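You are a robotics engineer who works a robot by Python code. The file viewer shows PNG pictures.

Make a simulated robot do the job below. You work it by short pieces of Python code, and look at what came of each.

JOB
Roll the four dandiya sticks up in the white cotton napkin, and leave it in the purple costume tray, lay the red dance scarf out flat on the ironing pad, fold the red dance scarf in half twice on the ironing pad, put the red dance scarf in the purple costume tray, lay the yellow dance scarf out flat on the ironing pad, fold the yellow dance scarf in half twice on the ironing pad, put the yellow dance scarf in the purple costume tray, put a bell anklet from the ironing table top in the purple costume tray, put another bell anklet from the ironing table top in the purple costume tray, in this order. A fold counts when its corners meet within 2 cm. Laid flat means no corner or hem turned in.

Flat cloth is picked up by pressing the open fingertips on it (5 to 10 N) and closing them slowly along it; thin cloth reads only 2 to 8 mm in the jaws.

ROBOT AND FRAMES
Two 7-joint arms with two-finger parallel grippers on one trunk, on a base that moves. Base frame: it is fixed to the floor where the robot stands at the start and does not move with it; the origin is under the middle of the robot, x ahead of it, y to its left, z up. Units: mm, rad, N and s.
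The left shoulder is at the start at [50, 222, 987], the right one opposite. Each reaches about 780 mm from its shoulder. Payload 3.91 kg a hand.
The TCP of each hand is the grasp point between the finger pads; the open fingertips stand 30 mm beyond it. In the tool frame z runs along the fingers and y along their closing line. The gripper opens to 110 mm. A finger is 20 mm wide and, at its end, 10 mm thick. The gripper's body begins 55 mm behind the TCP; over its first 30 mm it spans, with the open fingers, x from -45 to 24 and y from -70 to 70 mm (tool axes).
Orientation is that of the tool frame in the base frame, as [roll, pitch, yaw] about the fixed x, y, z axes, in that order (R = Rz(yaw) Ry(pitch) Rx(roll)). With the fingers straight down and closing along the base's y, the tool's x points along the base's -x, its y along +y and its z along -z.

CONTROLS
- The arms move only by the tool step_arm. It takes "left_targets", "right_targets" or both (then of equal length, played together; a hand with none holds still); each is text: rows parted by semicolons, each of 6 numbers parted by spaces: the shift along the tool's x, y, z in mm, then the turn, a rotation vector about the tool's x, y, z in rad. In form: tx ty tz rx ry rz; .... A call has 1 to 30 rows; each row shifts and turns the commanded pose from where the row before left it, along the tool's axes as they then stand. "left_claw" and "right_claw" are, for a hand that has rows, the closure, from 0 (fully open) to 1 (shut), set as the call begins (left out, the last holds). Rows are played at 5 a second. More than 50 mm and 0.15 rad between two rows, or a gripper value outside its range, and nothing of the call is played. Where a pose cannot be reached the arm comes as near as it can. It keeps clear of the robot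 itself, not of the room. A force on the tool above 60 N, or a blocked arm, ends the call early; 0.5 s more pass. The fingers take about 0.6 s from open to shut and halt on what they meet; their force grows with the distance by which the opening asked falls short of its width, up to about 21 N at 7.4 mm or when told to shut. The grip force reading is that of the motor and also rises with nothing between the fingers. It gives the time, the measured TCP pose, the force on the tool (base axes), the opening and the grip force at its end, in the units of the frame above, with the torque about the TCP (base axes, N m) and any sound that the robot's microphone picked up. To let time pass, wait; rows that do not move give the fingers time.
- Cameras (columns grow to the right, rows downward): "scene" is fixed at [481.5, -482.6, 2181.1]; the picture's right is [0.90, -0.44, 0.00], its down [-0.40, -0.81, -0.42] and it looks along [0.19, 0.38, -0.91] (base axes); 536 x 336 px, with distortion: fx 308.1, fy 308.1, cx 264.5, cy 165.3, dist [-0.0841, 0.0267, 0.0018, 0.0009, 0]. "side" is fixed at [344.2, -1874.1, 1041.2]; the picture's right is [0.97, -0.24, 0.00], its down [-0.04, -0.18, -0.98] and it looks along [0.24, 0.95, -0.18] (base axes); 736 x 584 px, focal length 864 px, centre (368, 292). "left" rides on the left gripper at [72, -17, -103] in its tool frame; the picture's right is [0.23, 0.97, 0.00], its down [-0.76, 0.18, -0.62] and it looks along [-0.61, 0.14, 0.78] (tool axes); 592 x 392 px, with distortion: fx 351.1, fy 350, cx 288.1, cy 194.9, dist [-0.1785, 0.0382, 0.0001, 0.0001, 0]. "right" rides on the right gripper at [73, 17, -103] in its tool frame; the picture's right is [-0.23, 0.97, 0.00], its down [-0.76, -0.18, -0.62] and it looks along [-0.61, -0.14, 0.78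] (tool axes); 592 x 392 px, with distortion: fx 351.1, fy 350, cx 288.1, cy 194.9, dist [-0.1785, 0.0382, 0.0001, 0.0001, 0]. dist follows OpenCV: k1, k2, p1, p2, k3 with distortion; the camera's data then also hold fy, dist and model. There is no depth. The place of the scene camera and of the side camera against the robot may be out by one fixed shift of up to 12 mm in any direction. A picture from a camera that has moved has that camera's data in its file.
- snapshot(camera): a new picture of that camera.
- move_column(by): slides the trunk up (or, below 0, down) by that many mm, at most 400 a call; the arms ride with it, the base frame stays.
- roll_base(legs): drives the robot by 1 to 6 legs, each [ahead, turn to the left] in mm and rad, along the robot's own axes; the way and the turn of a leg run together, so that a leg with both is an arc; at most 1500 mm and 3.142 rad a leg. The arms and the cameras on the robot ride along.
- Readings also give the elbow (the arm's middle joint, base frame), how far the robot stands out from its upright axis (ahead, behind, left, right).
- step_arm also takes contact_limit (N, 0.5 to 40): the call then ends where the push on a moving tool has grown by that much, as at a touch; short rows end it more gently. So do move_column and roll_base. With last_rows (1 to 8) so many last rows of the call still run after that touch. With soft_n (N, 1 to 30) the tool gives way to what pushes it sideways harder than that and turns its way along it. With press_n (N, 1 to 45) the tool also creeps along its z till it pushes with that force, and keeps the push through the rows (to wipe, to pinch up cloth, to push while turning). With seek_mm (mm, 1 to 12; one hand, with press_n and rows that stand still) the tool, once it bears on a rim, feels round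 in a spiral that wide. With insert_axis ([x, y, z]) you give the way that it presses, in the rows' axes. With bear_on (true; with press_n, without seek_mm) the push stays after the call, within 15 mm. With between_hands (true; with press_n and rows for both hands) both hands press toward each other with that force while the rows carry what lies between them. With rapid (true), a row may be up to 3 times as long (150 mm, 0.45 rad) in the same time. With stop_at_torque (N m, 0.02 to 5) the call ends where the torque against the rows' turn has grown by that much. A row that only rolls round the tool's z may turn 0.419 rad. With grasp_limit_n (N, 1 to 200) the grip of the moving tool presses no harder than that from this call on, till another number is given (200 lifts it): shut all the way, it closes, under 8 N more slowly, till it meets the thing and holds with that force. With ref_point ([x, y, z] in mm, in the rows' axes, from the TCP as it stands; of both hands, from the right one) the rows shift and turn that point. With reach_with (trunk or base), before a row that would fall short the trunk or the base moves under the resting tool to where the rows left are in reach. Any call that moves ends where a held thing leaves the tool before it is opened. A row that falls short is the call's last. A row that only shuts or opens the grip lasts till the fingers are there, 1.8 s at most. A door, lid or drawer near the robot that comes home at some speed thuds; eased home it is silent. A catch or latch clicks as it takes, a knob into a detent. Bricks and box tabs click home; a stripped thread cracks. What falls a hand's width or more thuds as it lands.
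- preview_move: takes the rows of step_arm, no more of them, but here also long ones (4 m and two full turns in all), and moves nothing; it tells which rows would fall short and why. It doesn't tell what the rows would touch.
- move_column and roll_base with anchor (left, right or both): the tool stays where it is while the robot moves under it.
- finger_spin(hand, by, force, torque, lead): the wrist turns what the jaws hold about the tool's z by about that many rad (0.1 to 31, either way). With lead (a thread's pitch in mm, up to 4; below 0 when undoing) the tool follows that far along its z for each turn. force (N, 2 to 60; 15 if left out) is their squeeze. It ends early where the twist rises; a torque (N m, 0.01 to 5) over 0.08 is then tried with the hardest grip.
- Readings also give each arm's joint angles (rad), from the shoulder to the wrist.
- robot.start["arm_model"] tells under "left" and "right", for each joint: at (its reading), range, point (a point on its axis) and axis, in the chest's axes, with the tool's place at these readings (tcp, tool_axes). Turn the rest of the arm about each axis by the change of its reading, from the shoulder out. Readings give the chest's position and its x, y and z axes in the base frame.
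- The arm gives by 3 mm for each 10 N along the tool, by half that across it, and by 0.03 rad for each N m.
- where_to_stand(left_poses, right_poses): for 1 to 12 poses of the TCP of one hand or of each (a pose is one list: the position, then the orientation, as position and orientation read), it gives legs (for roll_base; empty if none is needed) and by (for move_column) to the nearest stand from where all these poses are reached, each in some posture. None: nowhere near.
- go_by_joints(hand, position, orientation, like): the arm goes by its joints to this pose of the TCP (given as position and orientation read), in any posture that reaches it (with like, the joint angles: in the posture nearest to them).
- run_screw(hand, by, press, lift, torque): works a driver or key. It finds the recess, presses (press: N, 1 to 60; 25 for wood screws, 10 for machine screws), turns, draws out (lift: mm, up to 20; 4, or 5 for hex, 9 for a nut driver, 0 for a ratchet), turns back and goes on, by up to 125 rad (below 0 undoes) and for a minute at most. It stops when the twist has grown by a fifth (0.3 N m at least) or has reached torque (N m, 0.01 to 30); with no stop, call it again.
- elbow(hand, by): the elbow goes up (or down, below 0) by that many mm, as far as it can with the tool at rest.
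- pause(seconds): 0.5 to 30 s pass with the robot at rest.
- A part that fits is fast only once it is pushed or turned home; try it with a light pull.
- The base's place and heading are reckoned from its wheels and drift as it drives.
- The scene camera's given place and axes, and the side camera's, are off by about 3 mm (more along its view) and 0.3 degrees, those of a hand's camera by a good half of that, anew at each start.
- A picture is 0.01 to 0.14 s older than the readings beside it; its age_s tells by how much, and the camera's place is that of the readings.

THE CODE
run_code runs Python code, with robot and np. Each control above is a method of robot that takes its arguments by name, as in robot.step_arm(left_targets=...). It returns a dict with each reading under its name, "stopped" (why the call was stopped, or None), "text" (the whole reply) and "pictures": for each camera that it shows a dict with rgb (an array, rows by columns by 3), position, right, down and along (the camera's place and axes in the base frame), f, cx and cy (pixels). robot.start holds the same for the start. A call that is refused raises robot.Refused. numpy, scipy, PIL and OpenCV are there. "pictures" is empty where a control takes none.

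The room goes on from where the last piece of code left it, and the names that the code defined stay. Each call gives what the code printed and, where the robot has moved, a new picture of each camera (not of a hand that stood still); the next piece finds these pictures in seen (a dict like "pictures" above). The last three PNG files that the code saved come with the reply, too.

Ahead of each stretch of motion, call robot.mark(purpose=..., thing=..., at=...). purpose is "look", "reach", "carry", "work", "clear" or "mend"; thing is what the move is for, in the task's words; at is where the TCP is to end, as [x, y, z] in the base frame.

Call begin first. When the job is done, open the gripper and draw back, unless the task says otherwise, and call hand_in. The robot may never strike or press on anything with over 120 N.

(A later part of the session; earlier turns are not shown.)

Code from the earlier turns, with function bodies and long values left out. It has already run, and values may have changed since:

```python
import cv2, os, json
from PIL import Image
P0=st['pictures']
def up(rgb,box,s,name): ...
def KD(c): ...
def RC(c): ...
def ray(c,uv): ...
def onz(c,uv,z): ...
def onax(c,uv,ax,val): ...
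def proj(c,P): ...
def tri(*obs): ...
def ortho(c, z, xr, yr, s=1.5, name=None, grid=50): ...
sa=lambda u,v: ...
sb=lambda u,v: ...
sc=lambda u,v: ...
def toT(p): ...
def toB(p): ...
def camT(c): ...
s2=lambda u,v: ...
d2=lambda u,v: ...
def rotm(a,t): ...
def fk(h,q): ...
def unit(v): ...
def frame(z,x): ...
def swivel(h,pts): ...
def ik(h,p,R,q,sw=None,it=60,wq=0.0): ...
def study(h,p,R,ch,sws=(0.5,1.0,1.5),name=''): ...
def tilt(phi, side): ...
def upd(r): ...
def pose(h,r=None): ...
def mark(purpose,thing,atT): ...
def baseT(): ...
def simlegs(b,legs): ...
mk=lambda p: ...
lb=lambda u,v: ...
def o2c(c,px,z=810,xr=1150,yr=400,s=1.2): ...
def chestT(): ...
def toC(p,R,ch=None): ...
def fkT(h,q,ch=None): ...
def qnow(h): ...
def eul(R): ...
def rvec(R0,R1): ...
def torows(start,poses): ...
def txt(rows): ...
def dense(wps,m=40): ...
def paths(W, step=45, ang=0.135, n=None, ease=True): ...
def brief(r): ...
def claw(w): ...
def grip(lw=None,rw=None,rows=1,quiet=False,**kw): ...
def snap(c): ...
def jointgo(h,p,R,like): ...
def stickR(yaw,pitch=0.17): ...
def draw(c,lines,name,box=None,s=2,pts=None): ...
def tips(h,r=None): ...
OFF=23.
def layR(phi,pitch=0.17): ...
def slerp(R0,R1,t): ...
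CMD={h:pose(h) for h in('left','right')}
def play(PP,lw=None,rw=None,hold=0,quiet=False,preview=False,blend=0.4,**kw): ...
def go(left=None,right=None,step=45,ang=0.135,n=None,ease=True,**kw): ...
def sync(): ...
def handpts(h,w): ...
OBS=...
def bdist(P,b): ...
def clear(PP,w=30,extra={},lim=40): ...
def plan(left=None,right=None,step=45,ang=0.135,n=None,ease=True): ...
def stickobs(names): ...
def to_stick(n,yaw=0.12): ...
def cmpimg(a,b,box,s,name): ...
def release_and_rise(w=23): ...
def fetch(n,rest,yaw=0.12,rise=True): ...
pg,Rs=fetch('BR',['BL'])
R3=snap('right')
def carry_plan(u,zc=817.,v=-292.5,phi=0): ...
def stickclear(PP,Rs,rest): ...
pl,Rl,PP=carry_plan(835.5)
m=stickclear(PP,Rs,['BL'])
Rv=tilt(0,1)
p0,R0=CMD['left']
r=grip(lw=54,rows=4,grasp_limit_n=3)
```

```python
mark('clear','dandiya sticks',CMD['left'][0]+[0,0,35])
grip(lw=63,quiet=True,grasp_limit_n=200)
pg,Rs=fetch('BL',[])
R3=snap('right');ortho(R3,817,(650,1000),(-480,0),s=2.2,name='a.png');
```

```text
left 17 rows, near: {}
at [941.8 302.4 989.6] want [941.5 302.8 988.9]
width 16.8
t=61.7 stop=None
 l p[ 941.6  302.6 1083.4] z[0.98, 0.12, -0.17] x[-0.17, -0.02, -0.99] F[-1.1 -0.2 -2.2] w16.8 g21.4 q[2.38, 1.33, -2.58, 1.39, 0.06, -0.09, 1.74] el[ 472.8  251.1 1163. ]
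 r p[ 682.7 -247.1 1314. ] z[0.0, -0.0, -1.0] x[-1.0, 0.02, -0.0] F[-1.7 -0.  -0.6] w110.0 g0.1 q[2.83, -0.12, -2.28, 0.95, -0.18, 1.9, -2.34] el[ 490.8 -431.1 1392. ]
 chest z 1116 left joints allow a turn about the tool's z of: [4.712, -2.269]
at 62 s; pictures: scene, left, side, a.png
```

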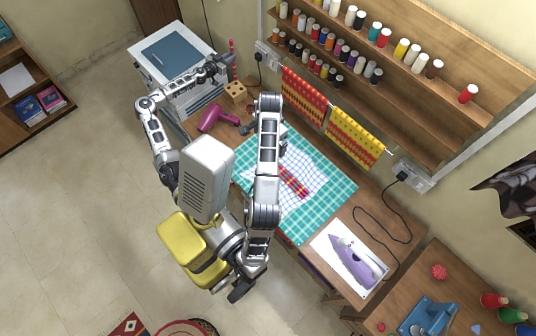

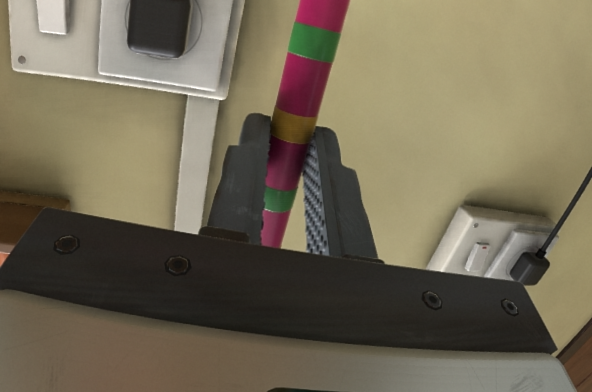

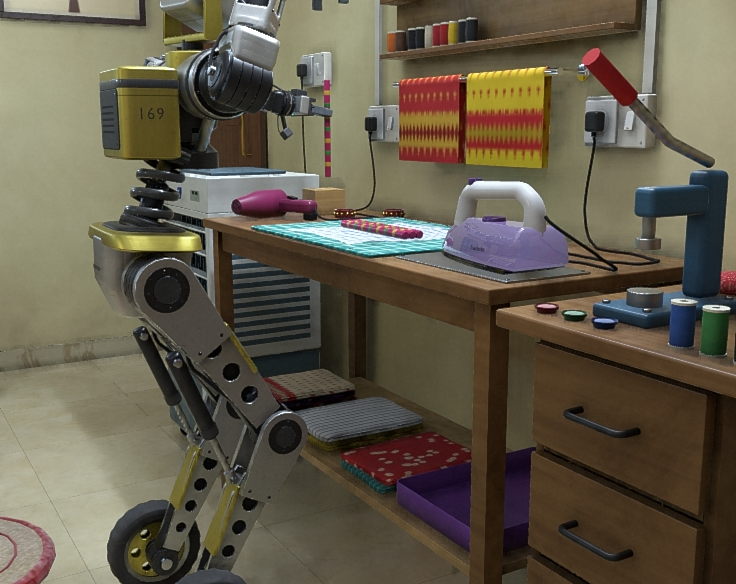

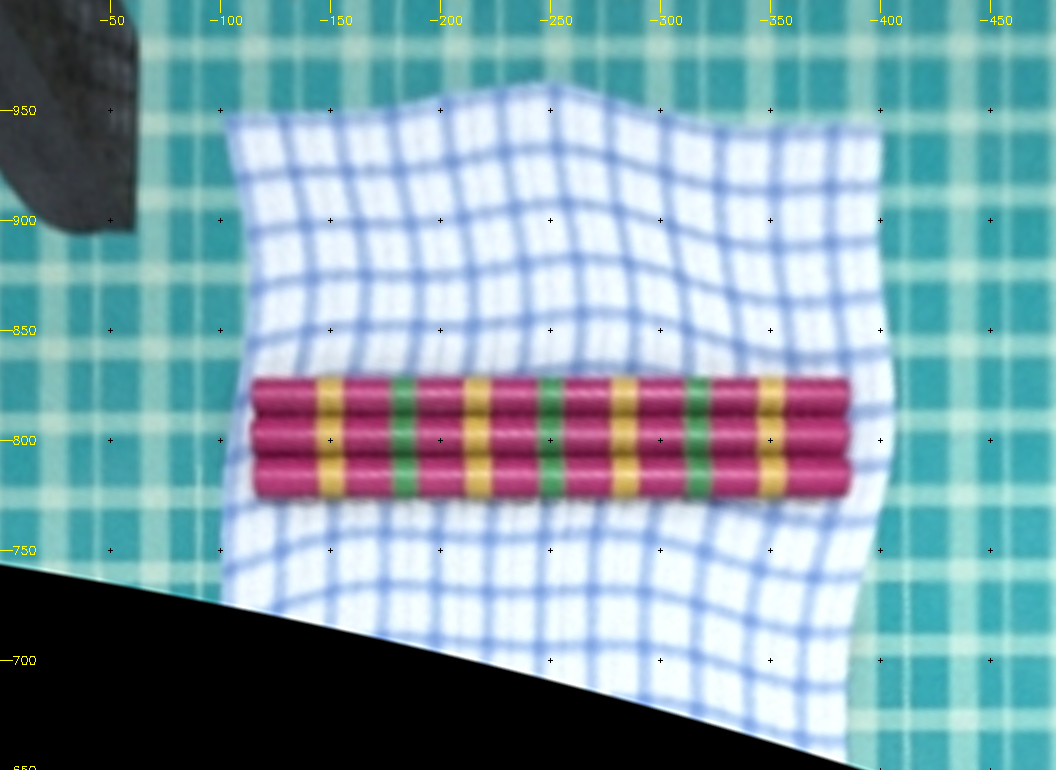

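```python
pl,Rl,PP=carry_plan(794,zc=835.5)
clear(PP,17);m=stickclear(PP,Rs,[]);r=play(PP,preview=True)
if 'every row' in r['text'] and m>10:
    play(PP,blend=0.8,quiet=True)
    go(left=[(pl+[0,0,0.3],Rl)],step=8,ease=False)
```

```text
left 19 rows, near: {}
stick near {'block': 21, 'dryer': 24, 'dryerh': 26}
19 rows: every row is in reach
t=67.1 stop=None
 l p[ 794.3 -296.1  858.2] z[-0.0, 0.18, -0.98] x[-0.0, 0.98, 0.18] F[ 0.5 -0.7  1.2] w16.8 g21.0 q[1.74, -0.09, -2.08, 1.24, 1.88, -1.31, -0.32] el[ 687.9  -85.9 1157. ]
 r p[ 682.7 -247.1 1314.1] z[0.0, -0.0, -1.0] x[-1.0, 0.02, -0.0] F[-2.1  0.7 -0.7] w110.0 g0.0 q[2.83, -0.12, -2.28, 0.94, -0.18, 1.9, -2.34] el[ 490.8 -431.1 1392. ]
 chest z 1116 left joints allow a turn about the tool's z of: [2.618, -3.491]
at 67 s; pictures: scene, left, side
```

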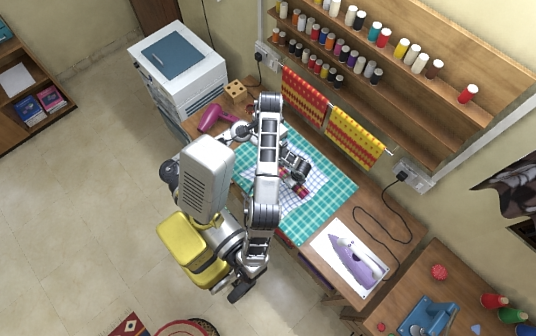

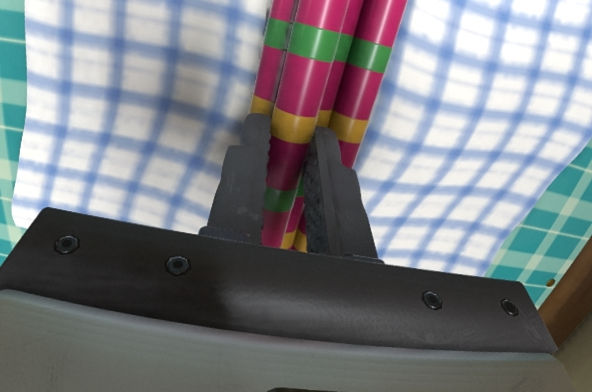

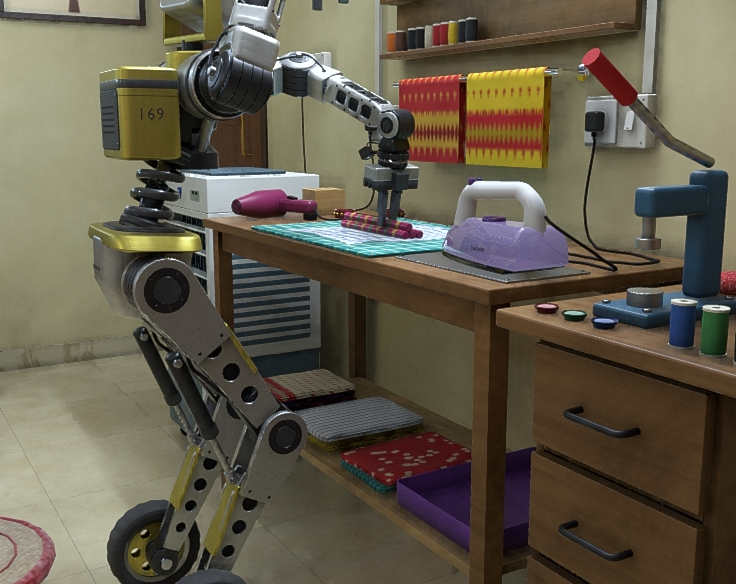

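```python
release_and_rise(w=22)
p0,R0=CMD['left']
go(left=[(p0+[0,0,32],R0)],ease=False)
up(snap('side')['rgb'],(320,170,450,260),8,'b.png')
```

```text
t=68.5 stop=None
 l p[ 793.9 -296.6  891. ] z[-0.0, 0.18, -0.98] x[-0.0, 0.98, 0.18] F[ 1.5 -0.1 -2.3] w21.8 g0.1 q[1.8, -0.07, -2.03, 1.26, 1.9, -1.37, -0.32] el[ 685.5  -80.  1175. ]
 r p[ 682.9 -247.  1313.9] z[-0.0, -0.0, -1.0] x[-1.0, 0.02, 0.0] F[-1.8  0.5 -0.2] w110.0 g0.1 q[2.83, -0.12, -2.28, 0.94, -0.18, 1.9, -2.34] el[ 490.8 -431.1 1392. ]
 chest z 1116 left joints allow a turn about the tool's z of: [2.618, -3.491]
at 68 s; pictures: scene, left, side, b.png
```

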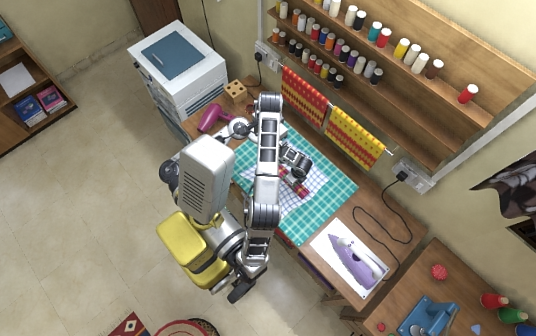

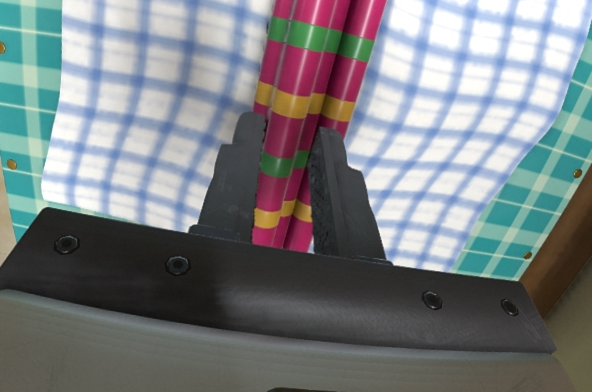

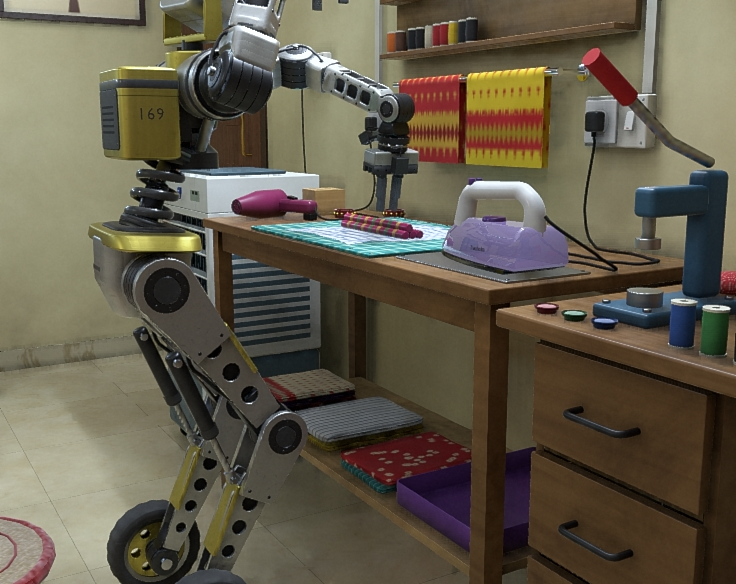

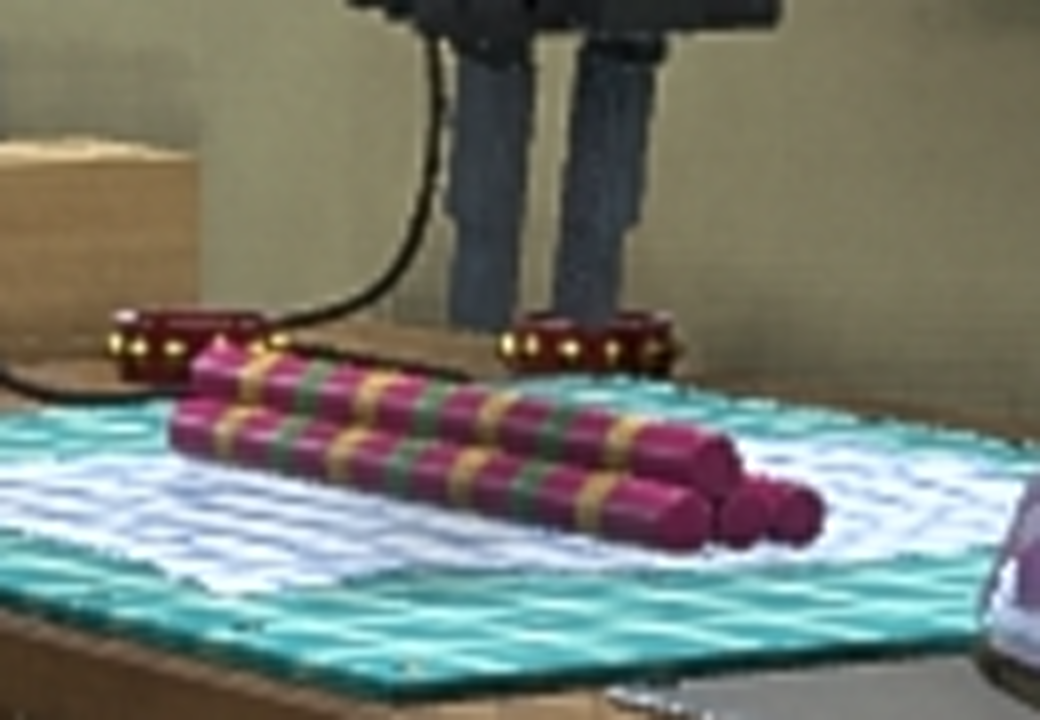

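```python
Rn=tilt(-0.06,1)
pL=np.array([665,-124,885.]);pR=np.array([657,-348,885.])
r0,Rr0=CMD['right']
PP=plan(left=[(np.array([700,-150,900.]),Rn),(pL+[2,0,6],Rn),(pL,Rn)],right=[(np.array([665,-345,1160.]),slerp(Rr0,Rn,0.45)),(pR+[0,0,90],Rn),(pR,Rn)])
clear(PP,32);r=play(PP,preview=True)
if 'every row' in r['text']:
    mark('reach','white cotton napkin',pL-[0,0,47])
    play(PP,lw=30,rw=30,blend=0.8)
```

```text
left 15 rows, near: {}
right 15 rows, near: {}
hands apart 67.0
15 rows: every row is in reach
t=71.9 stop=None
 l p[ 665.  -123.3  884.7] z[0.06, 0.0, -1.0] x[-0.0, 1.0, 0.0] F[ 0.9 -1.2  1.5] w29.8 g0.1 q[2.03, 0.64, -2.24, 2.3, 1.55, -1.06, 0.01] el[ 629.   126.6 1216. ]
 r p[ 656.6 -348.   885.4] z[0.06, 0.0, -1.0] x[-0.0, 1.0, 0.0] F[-1.2  0.1  0.4] w30.0 g0.0 q[2.13, 0.35, -2.3, 2.23, -1.47, 0.88, 0.08] el[ 632.8 -571.3 1257. ]
 chest z 1117 left joints allow a turn about the tool's z of: [2.967, -2.967] | right joints allow a turn about the tool's z of: [2.967, -2.967]
at 72 s; pictures: scene, right, left, side
```

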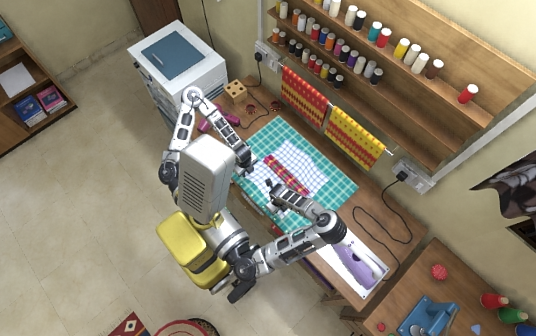

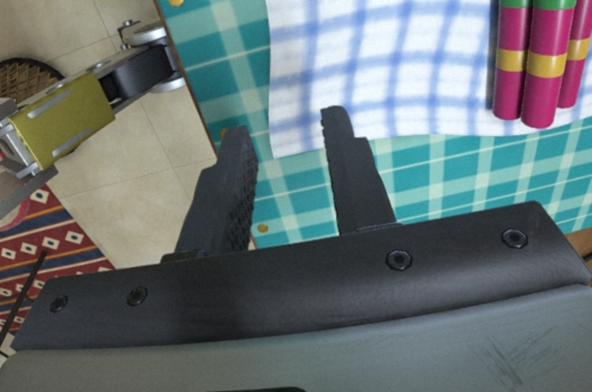

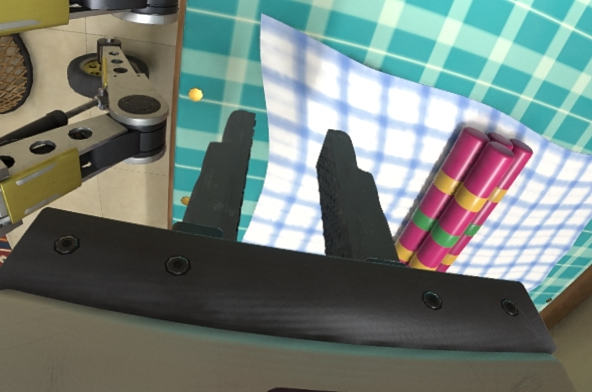

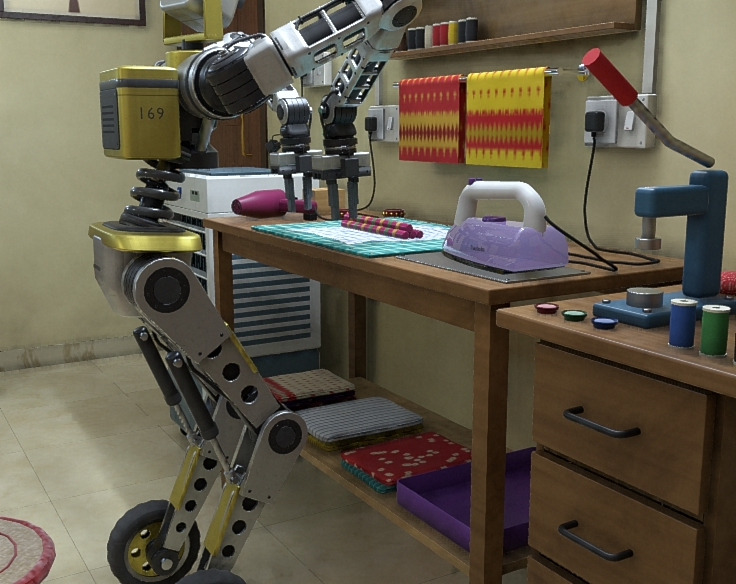

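```python
def cur(): 
    return {k:camT(v) for k,v in seen.items()}
C=cur()
a=ortho(C['left'],808,(590,850),(-210,-50),s=4,grid=20);b=ortho(C['right'],808,(590,850),(-430,-270),s=4,grid=20)
Image.fromarray(np.hstack([a,b])).save('a.png')
```

```text
at 72 s; pictures: a.png
```

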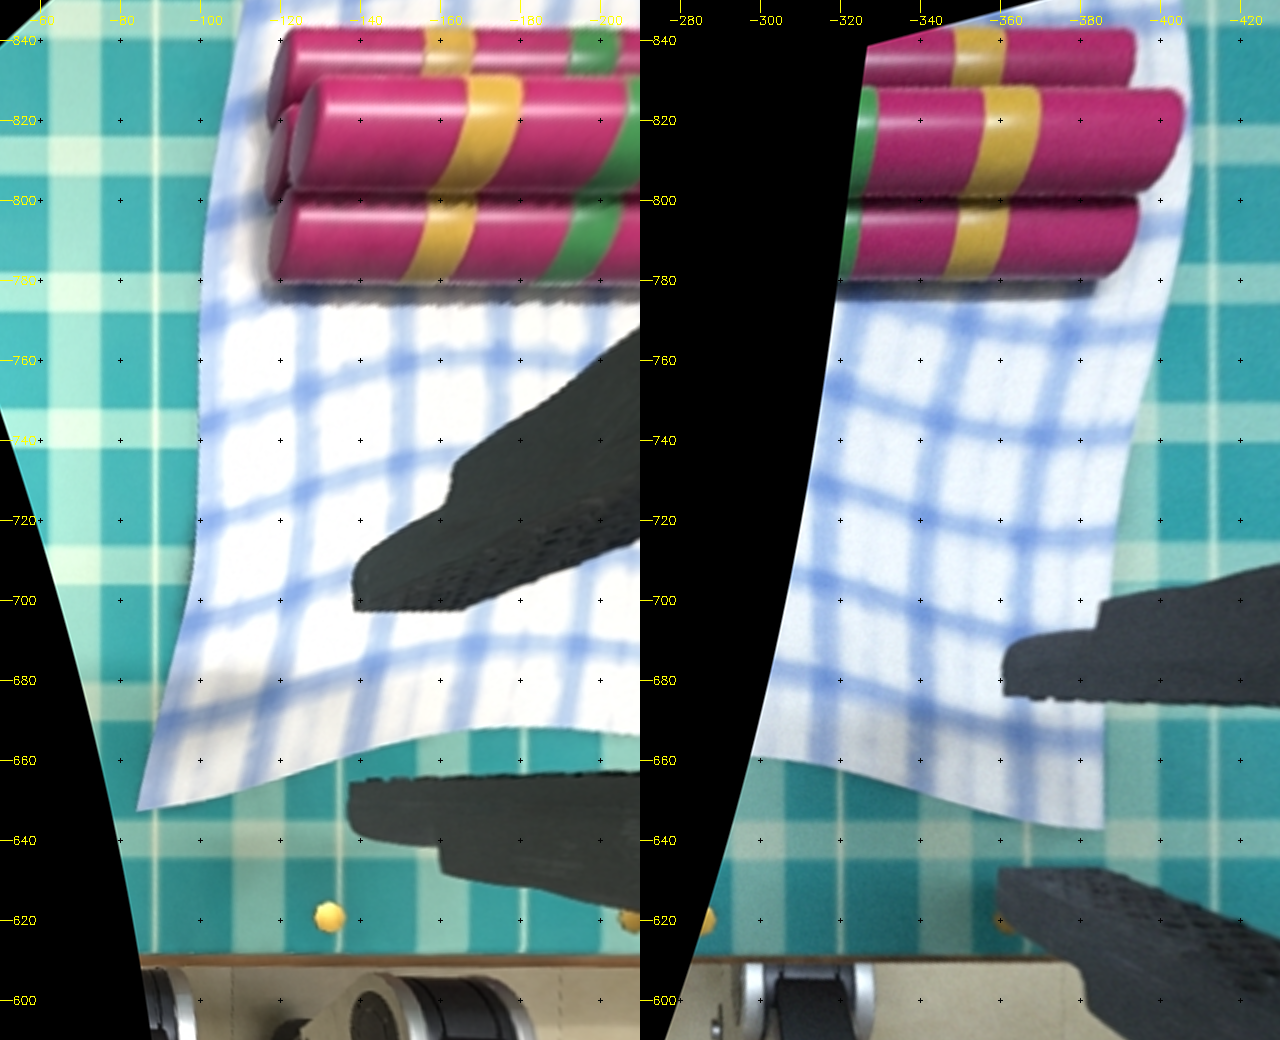

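```python
gL=np.array([665,-124,840.]);gR=np.array([658.7,-348,840.])
go(left=[(gL,Rn)],right=[(gR,Rn)],step=20,quiet=True)
Z=txt([np.zeros(6)]*4)
r=upd(robot.step_arm(left_targets=Z,right_targets=Z,press_n=7));brief(r);sync()
print(np.array(tips('left'))[:,2],np.array(tips('right'))[:,2])
```

```text
t=74.1 stop=None
 l p[ 665.3 -123.8  839.1] z[0.06, -0.0, -1.0] x[-0.0, 1.0, -0.0] F[ 0.6 -0.9  7.2] w29.6 g0.0 q[1.84, 0.65, -2.22, 2.26, 1.36, -1.06, 0.07] el[ 641.8  128.  1171. ]
 r p[ 658.8 -348.3  839.5] z[0.05, 0.0, -1.0] x[-0.0, 1.0, 0.0] F[-1.8  1.8  7.2] w30.0 g0.5 q[1.91, 0.39, -2.25, 2.18, -1.68, 0.95, 0.14] el[ 653.4 -582.6 1198. ]
 chest z 1116 left joints allow a turn about the tool's z of: [3.142, -2.967] | right joints allow a turn about the tool's z of: [2.967, -3.142]
[808.3 810.1 808.2 810. ] [808.7 810.4 808.7 810.4]
at 74 s; pictures: scene, right, left, side
```

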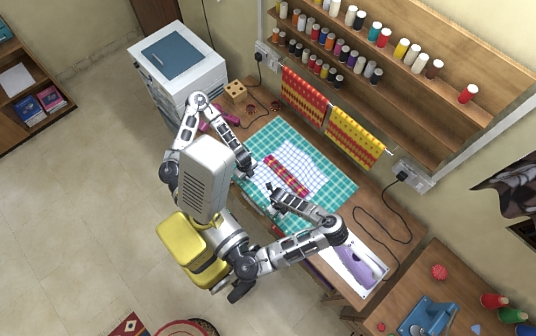

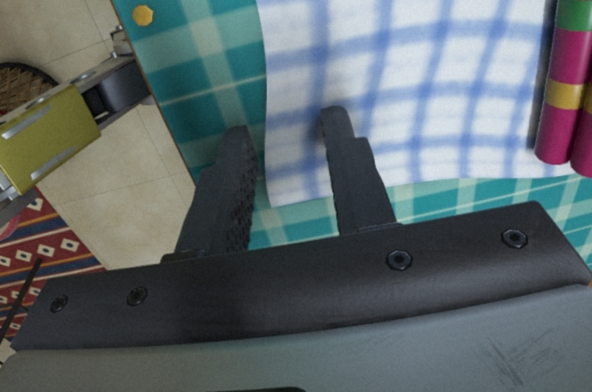

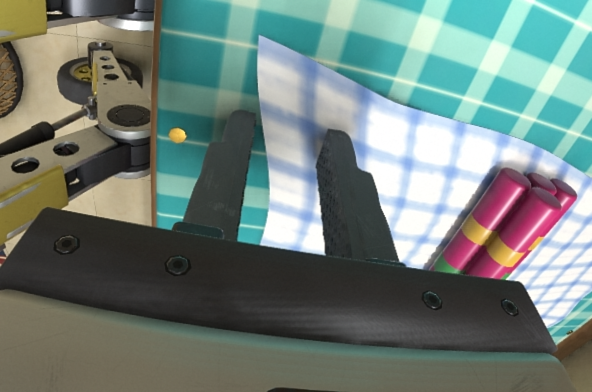

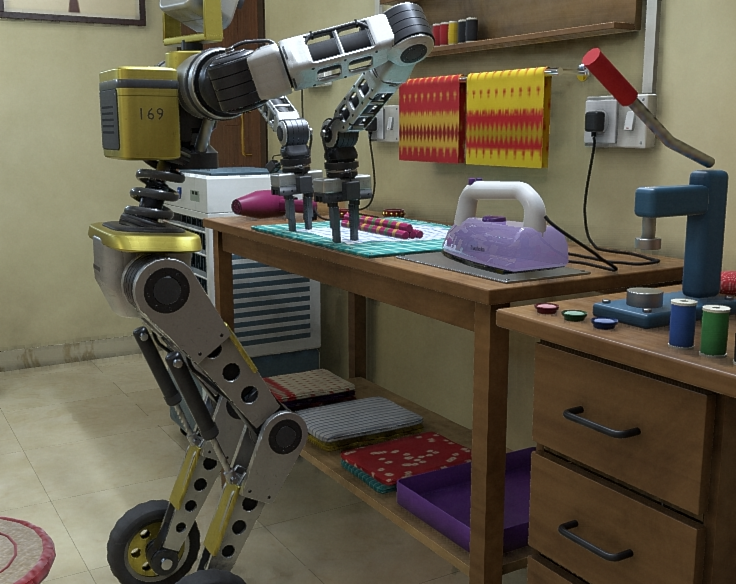

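```python
mark('work','white cotton napkin',gL+[12,0,0])
def shiftposes(h,ds):
    p,R=CMD[h];return [(p+np.array(d,float),R) for d in ds]
ds=[(5,0,0),(9,0,0),(12,0,0),(12,0,0),(12,0,0),(12,0,0)]
r=play({h:shiftposes(h,ds) for h in('left','right')},lw=0,rw=0,press_n=7,grasp_limit_n=7)
```

```text
t=76.7 stop=None
 l p[ 674.4 -124.4  838.5] z[0.06, -0.0, -1.0] x[0.0, 1.0, -0.0] F[-5.   0.4  6.2] w12.2 g5.6 q[1.84, 0.64, -2.21, 2.22, 1.38, -1.06, 0.02] el[ 642.5  126.7 1170. ]
 r p[ 670.6 -348.   839.1] z[0.06, 0.0, -1.0] x[-0.01, 1.0, 0.0] F[-3.9  0.8  5.2] w10.4 g7.0 q[1.9, 0.39, -2.25, 2.14, -1.66, 0.96, 0.1] el[ 654.1 -583.8 1196. ]
 chest z 1116 left joints allow a turn about the tool's z of: [2.967, -2.967] | right joints allow a turn about the tool's z of: [2.967, -3.142]
at 77 s; pictures: scene, right, left, side
```

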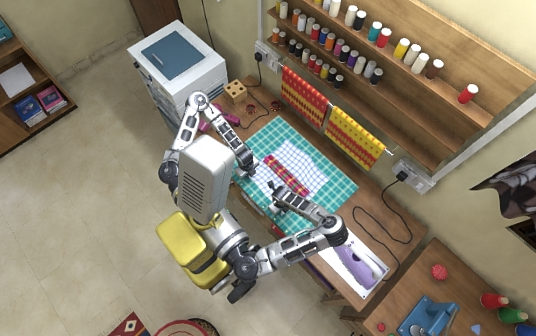

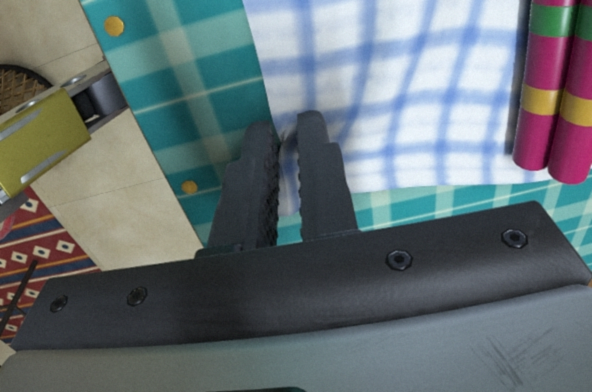

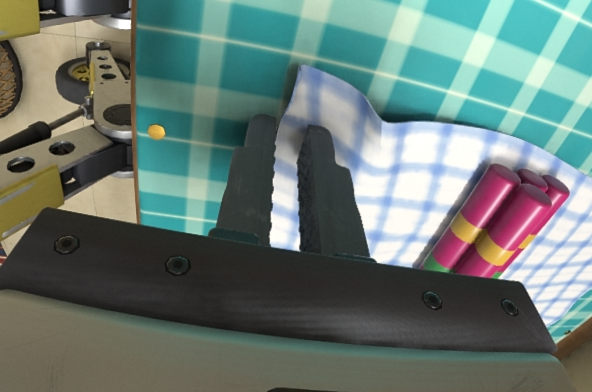

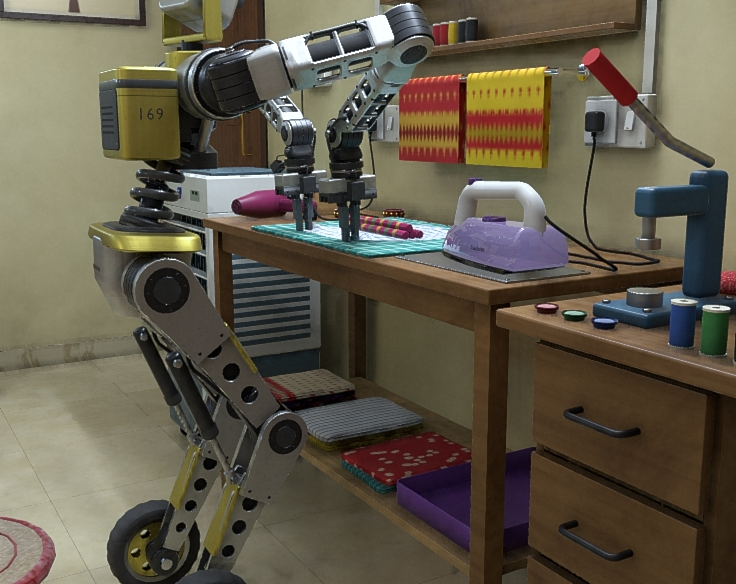

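```python
Z=txt([np.zeros(6)]*3)
r=upd(robot.step_arm(left_targets=Z,right_targets=Z,left_claw=1,right_claw=1,press_n=6,grasp_limit_n=200));brief(r);sync()
def zoom2(name='a.png',box=(190,40,420,260),s=3):
    a=snap('left')['rgb'];b=snap('right')['rgb'];cmpimg(a,b,box,s,name)
zoom2()
```

```text
t=77.7 stop=None
 l p[ 677.1 -124.6  838.5] z[0.06, -0.0, -1.0] x[0.01, 1.0, 0.0] F[-1.9  0.   7. ] w9.6 g21.3 q[1.84, 0.64, -2.21, 2.22, 1.39, -1.06, 0.01] el[ 643.1  125.5 1170. ]
 r p[ 670.8 -348.6  839.8] z[0.06, 0.0, -1.0] x[-0.01, 1.0, 0.0] F[-3.  -1.   5.6] w8.4 g14.9 q[1.91, 0.39, -2.25, 2.15, -1.67, 0.96, 0.1] el[ 652.9 -584.5 1196. ]
 chest z 1116 left joints allow a turn about the tool's z of: [2.967, -2.967] | right joints allow a turn about the tool's z of: [2.967, -3.142]
at 78 s; pictures: scene, side, a.png
```

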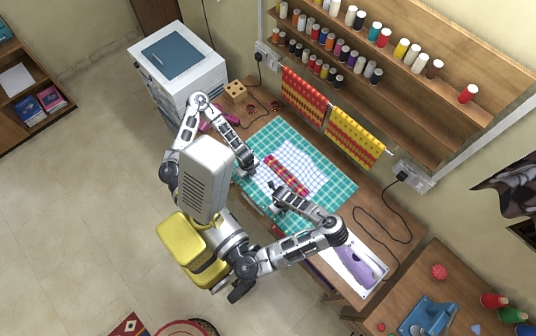

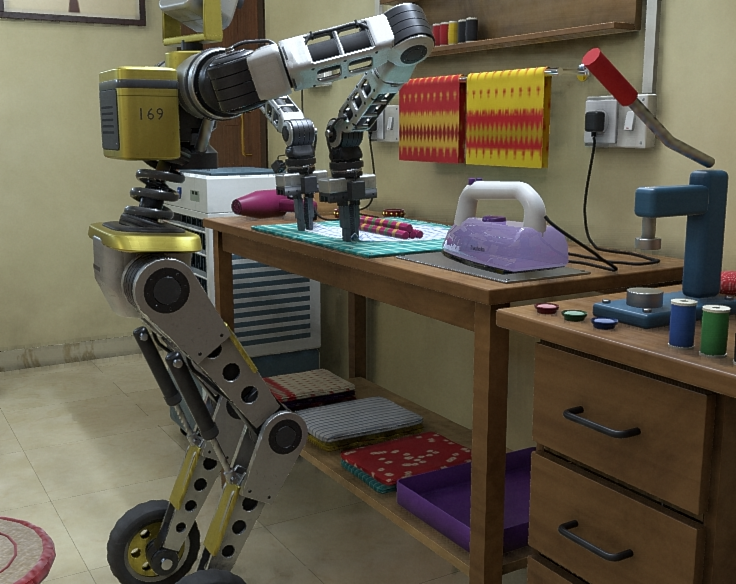

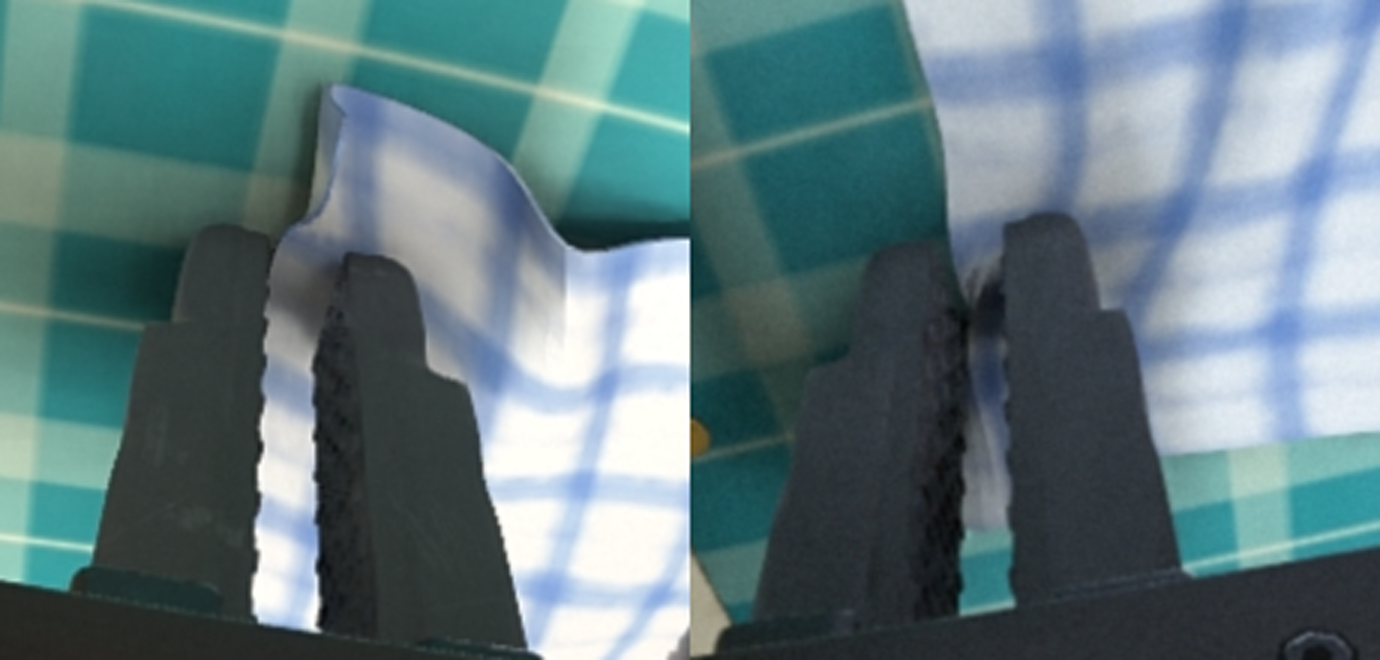

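```python
ds=[(1,0,6),(3,0,18),(8,0,32)]
r=play({h:shiftposes(h,ds) for h in('left','right')})
zoom2()
up(snap('side')['rgb'],(270,170,450,260),7,'b.png')
```

```text
t=78.5 stop=stopped in row 3 (left hand): the held thing left the tool; the commanded pose is now the measured one
 l p[ 681.1 -124.2  857.6] z[0.06, -0.0, -1.0] x[0.01, 1.0, 0.0] F[-0.5  0.8 -1.9] w0.0 g0.1 q[1.88, 0.66, -2.18, 2.22, 1.45, -1.09, -0.02] el[ 638.2  130.1 1180. ]
 r p[ 675.1 -348.3  859.1] z[0.06, 0.0, -1.0] x[-0.01, 1.0, 0.0] F[-1.5  1.2 -0.4] w2.2 g2.9 q[1.95, 0.42, -2.22, 2.15, -1.6, 0.99, 0.05] el[ 647.3 -589.1 1207. ]
 chest z 1116 left joints allow a turn about the tool's z of: [2.967, -2.967] | right joints allow a turn about the tool's z of: [2.967, -2.967] | stopped in row 3 (left hand): the held thing left the tool; the commanded pose is now the measured one
at 79 s; pictures: scene, right, left, side, a.png, b.png
```

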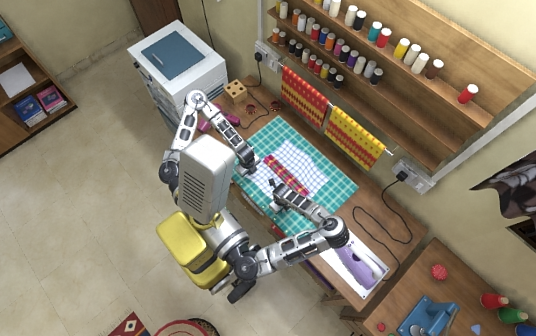

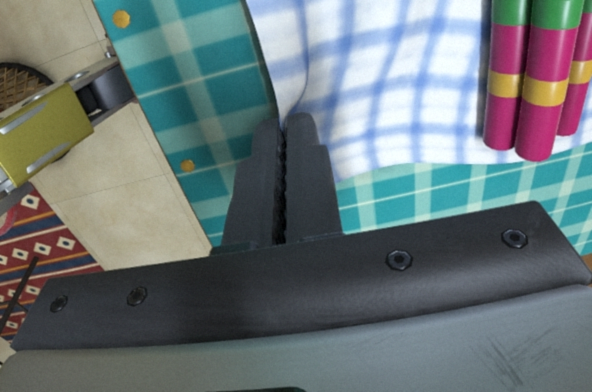

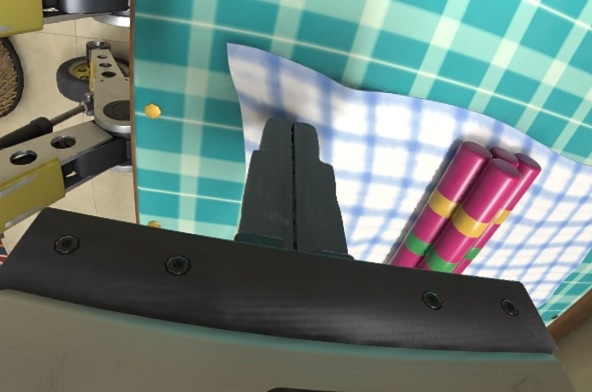

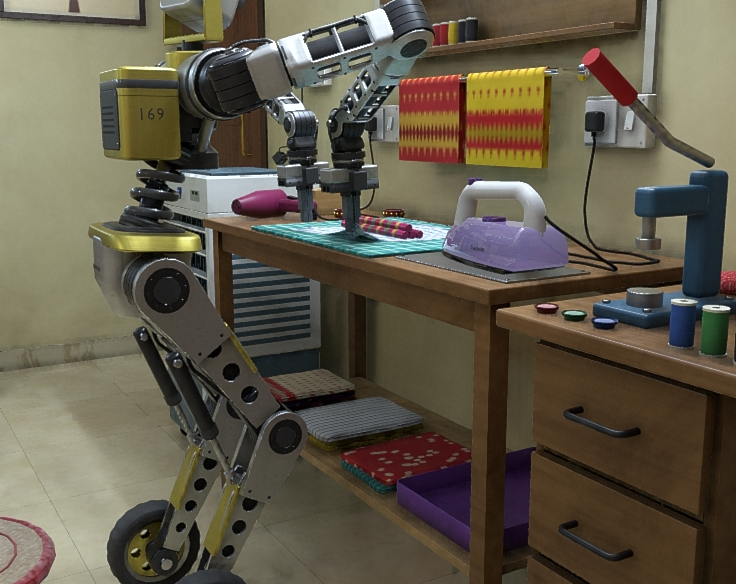

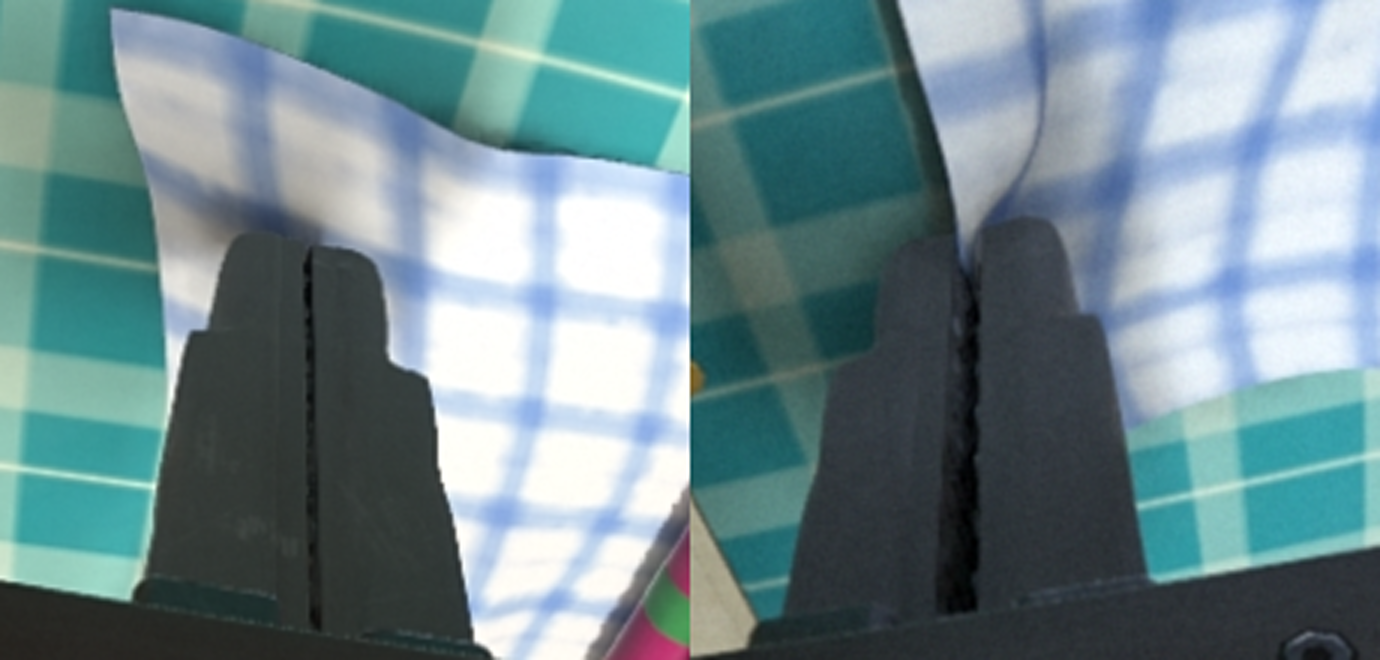

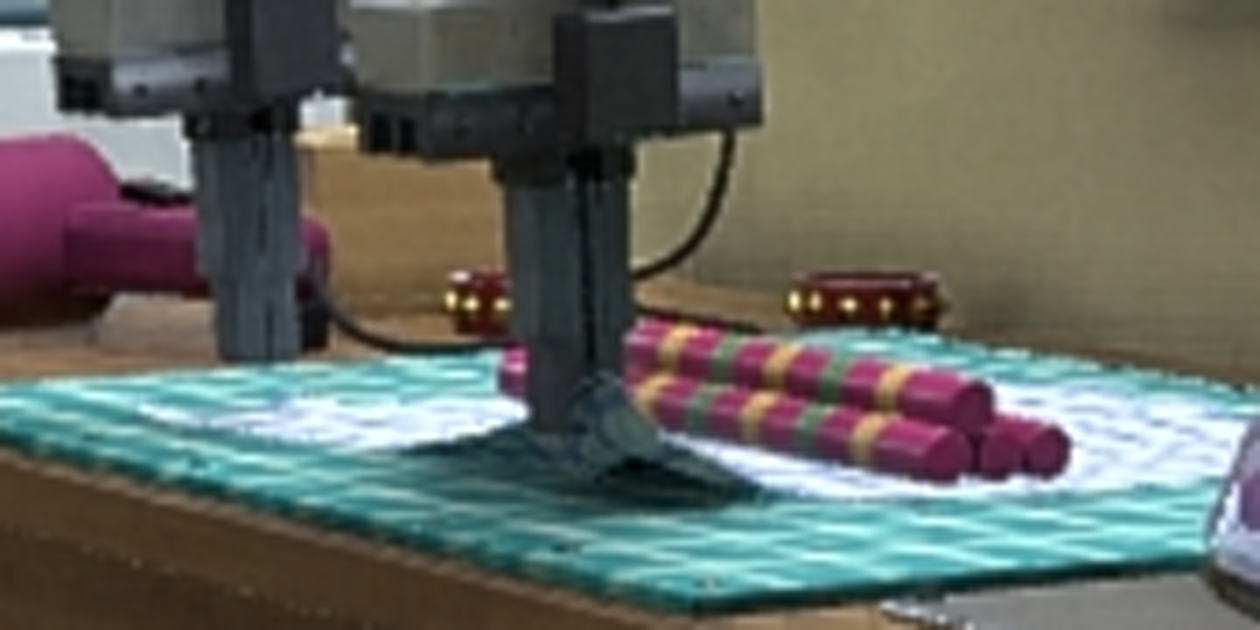

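```python
C=cur()
a=ortho(C['left'],809,(590,850),(-210,-50),s=4,grid=20)
Image.fromarray(a).save('a.png')
```

```text
at 79 s; pictures: a.png
```

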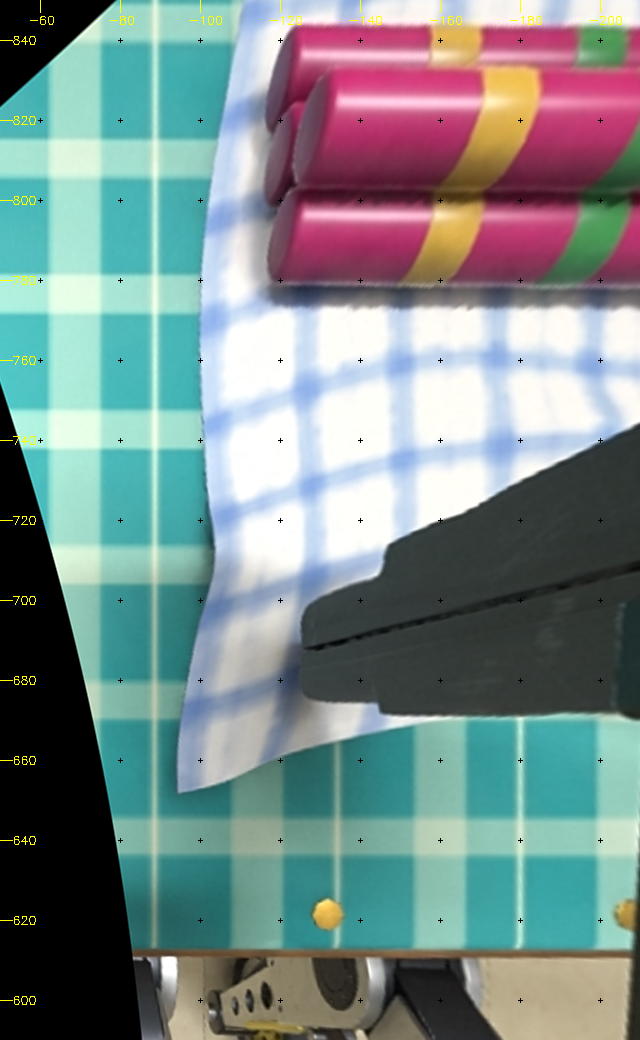

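```python
mark('mend','white cotton napkin',(684,-126,839))
Rn2=tilt(-0.03,1)
go(left=[(np.array([684,-126,840.]),Rn2)],lw=52,n=3,quiet=True)
Z=txt([np.zeros(6)]*2)
r=upd(robot.step_arm(left_targets=Z,press_n=6));CMD['left']=pose('left')
ds=[(4,0,0),(8,0,0),(12,0,0),(15,0,0),(15,0,0)]
r=play({'left':shiftposes('left',ds)},lw=0,press_n=6,grasp_limit_n=7.5)
a=snap('left')['rgb']
r=upd(robot.step_arm(left_targets=Z,left_claw=1,press_n=5,grasp_limit_n=200));brief(r);CMD['left']=pose('left')
cmpimg(a,snap('left')['rgb'],(190,40,420,260),3,'a.png')
```

```text
t=83.0 stop=None
 l p[ 698.6 -126.3  839.1] z[0.03, -0.0, -1.0] x[-0.0, 1.0, -0.0] F[-1.5 -1.3  4.3] w24.4 g2.7 q[1.82, 0.64, -2.18, 2.12, 1.47, -1.07, -0.09] el[ 645.1  124.9 1166. ]
 r p[ 675.  -348.4  859.1] z[0.06, 0.0, -1.0] x[-0.01, 1.0, 0.0] F[-1.8  1.  -0.4] w2.2 g2.2 q[1.95, 0.42, -2.22, 2.15, -1.6, 0.98, 0.05] el[ 648.3 -589.4 1207. ]
 chest z 1116 left joints allow a turn about the tool's z of: [2.793, -3.142]
t=83.7 stop=None
 l p[ 699.  -127.   839.5] z[0.03, -0.0, -1.0] x[-0.0, 1.0, -0.0] F[-0.4 -1.3  5. ] w7.0 g7.3 q[1.82, 0.63, -2.17, 2.12, 1.47, -1.07, -0.09] el[ 645.7  123.7 1166. ]
 r p[ 675.  -348.4  859.1] z[0.06, 0.0, -1.0] x[-0.01, 1.0, 0.0] F[-1.4  1.5 -0.4] w2.2 g2.7 q[1.95, 0.42, -2.22, 2.15, -1.6, 0.98, 0.05] el[ 648.3 -589.4 1207. ]
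 chest z 1116 left joints allow a turn about the tool's z of: [2.793, -3.142]
at 84 s; pictures: scene, left, side, a.png
```

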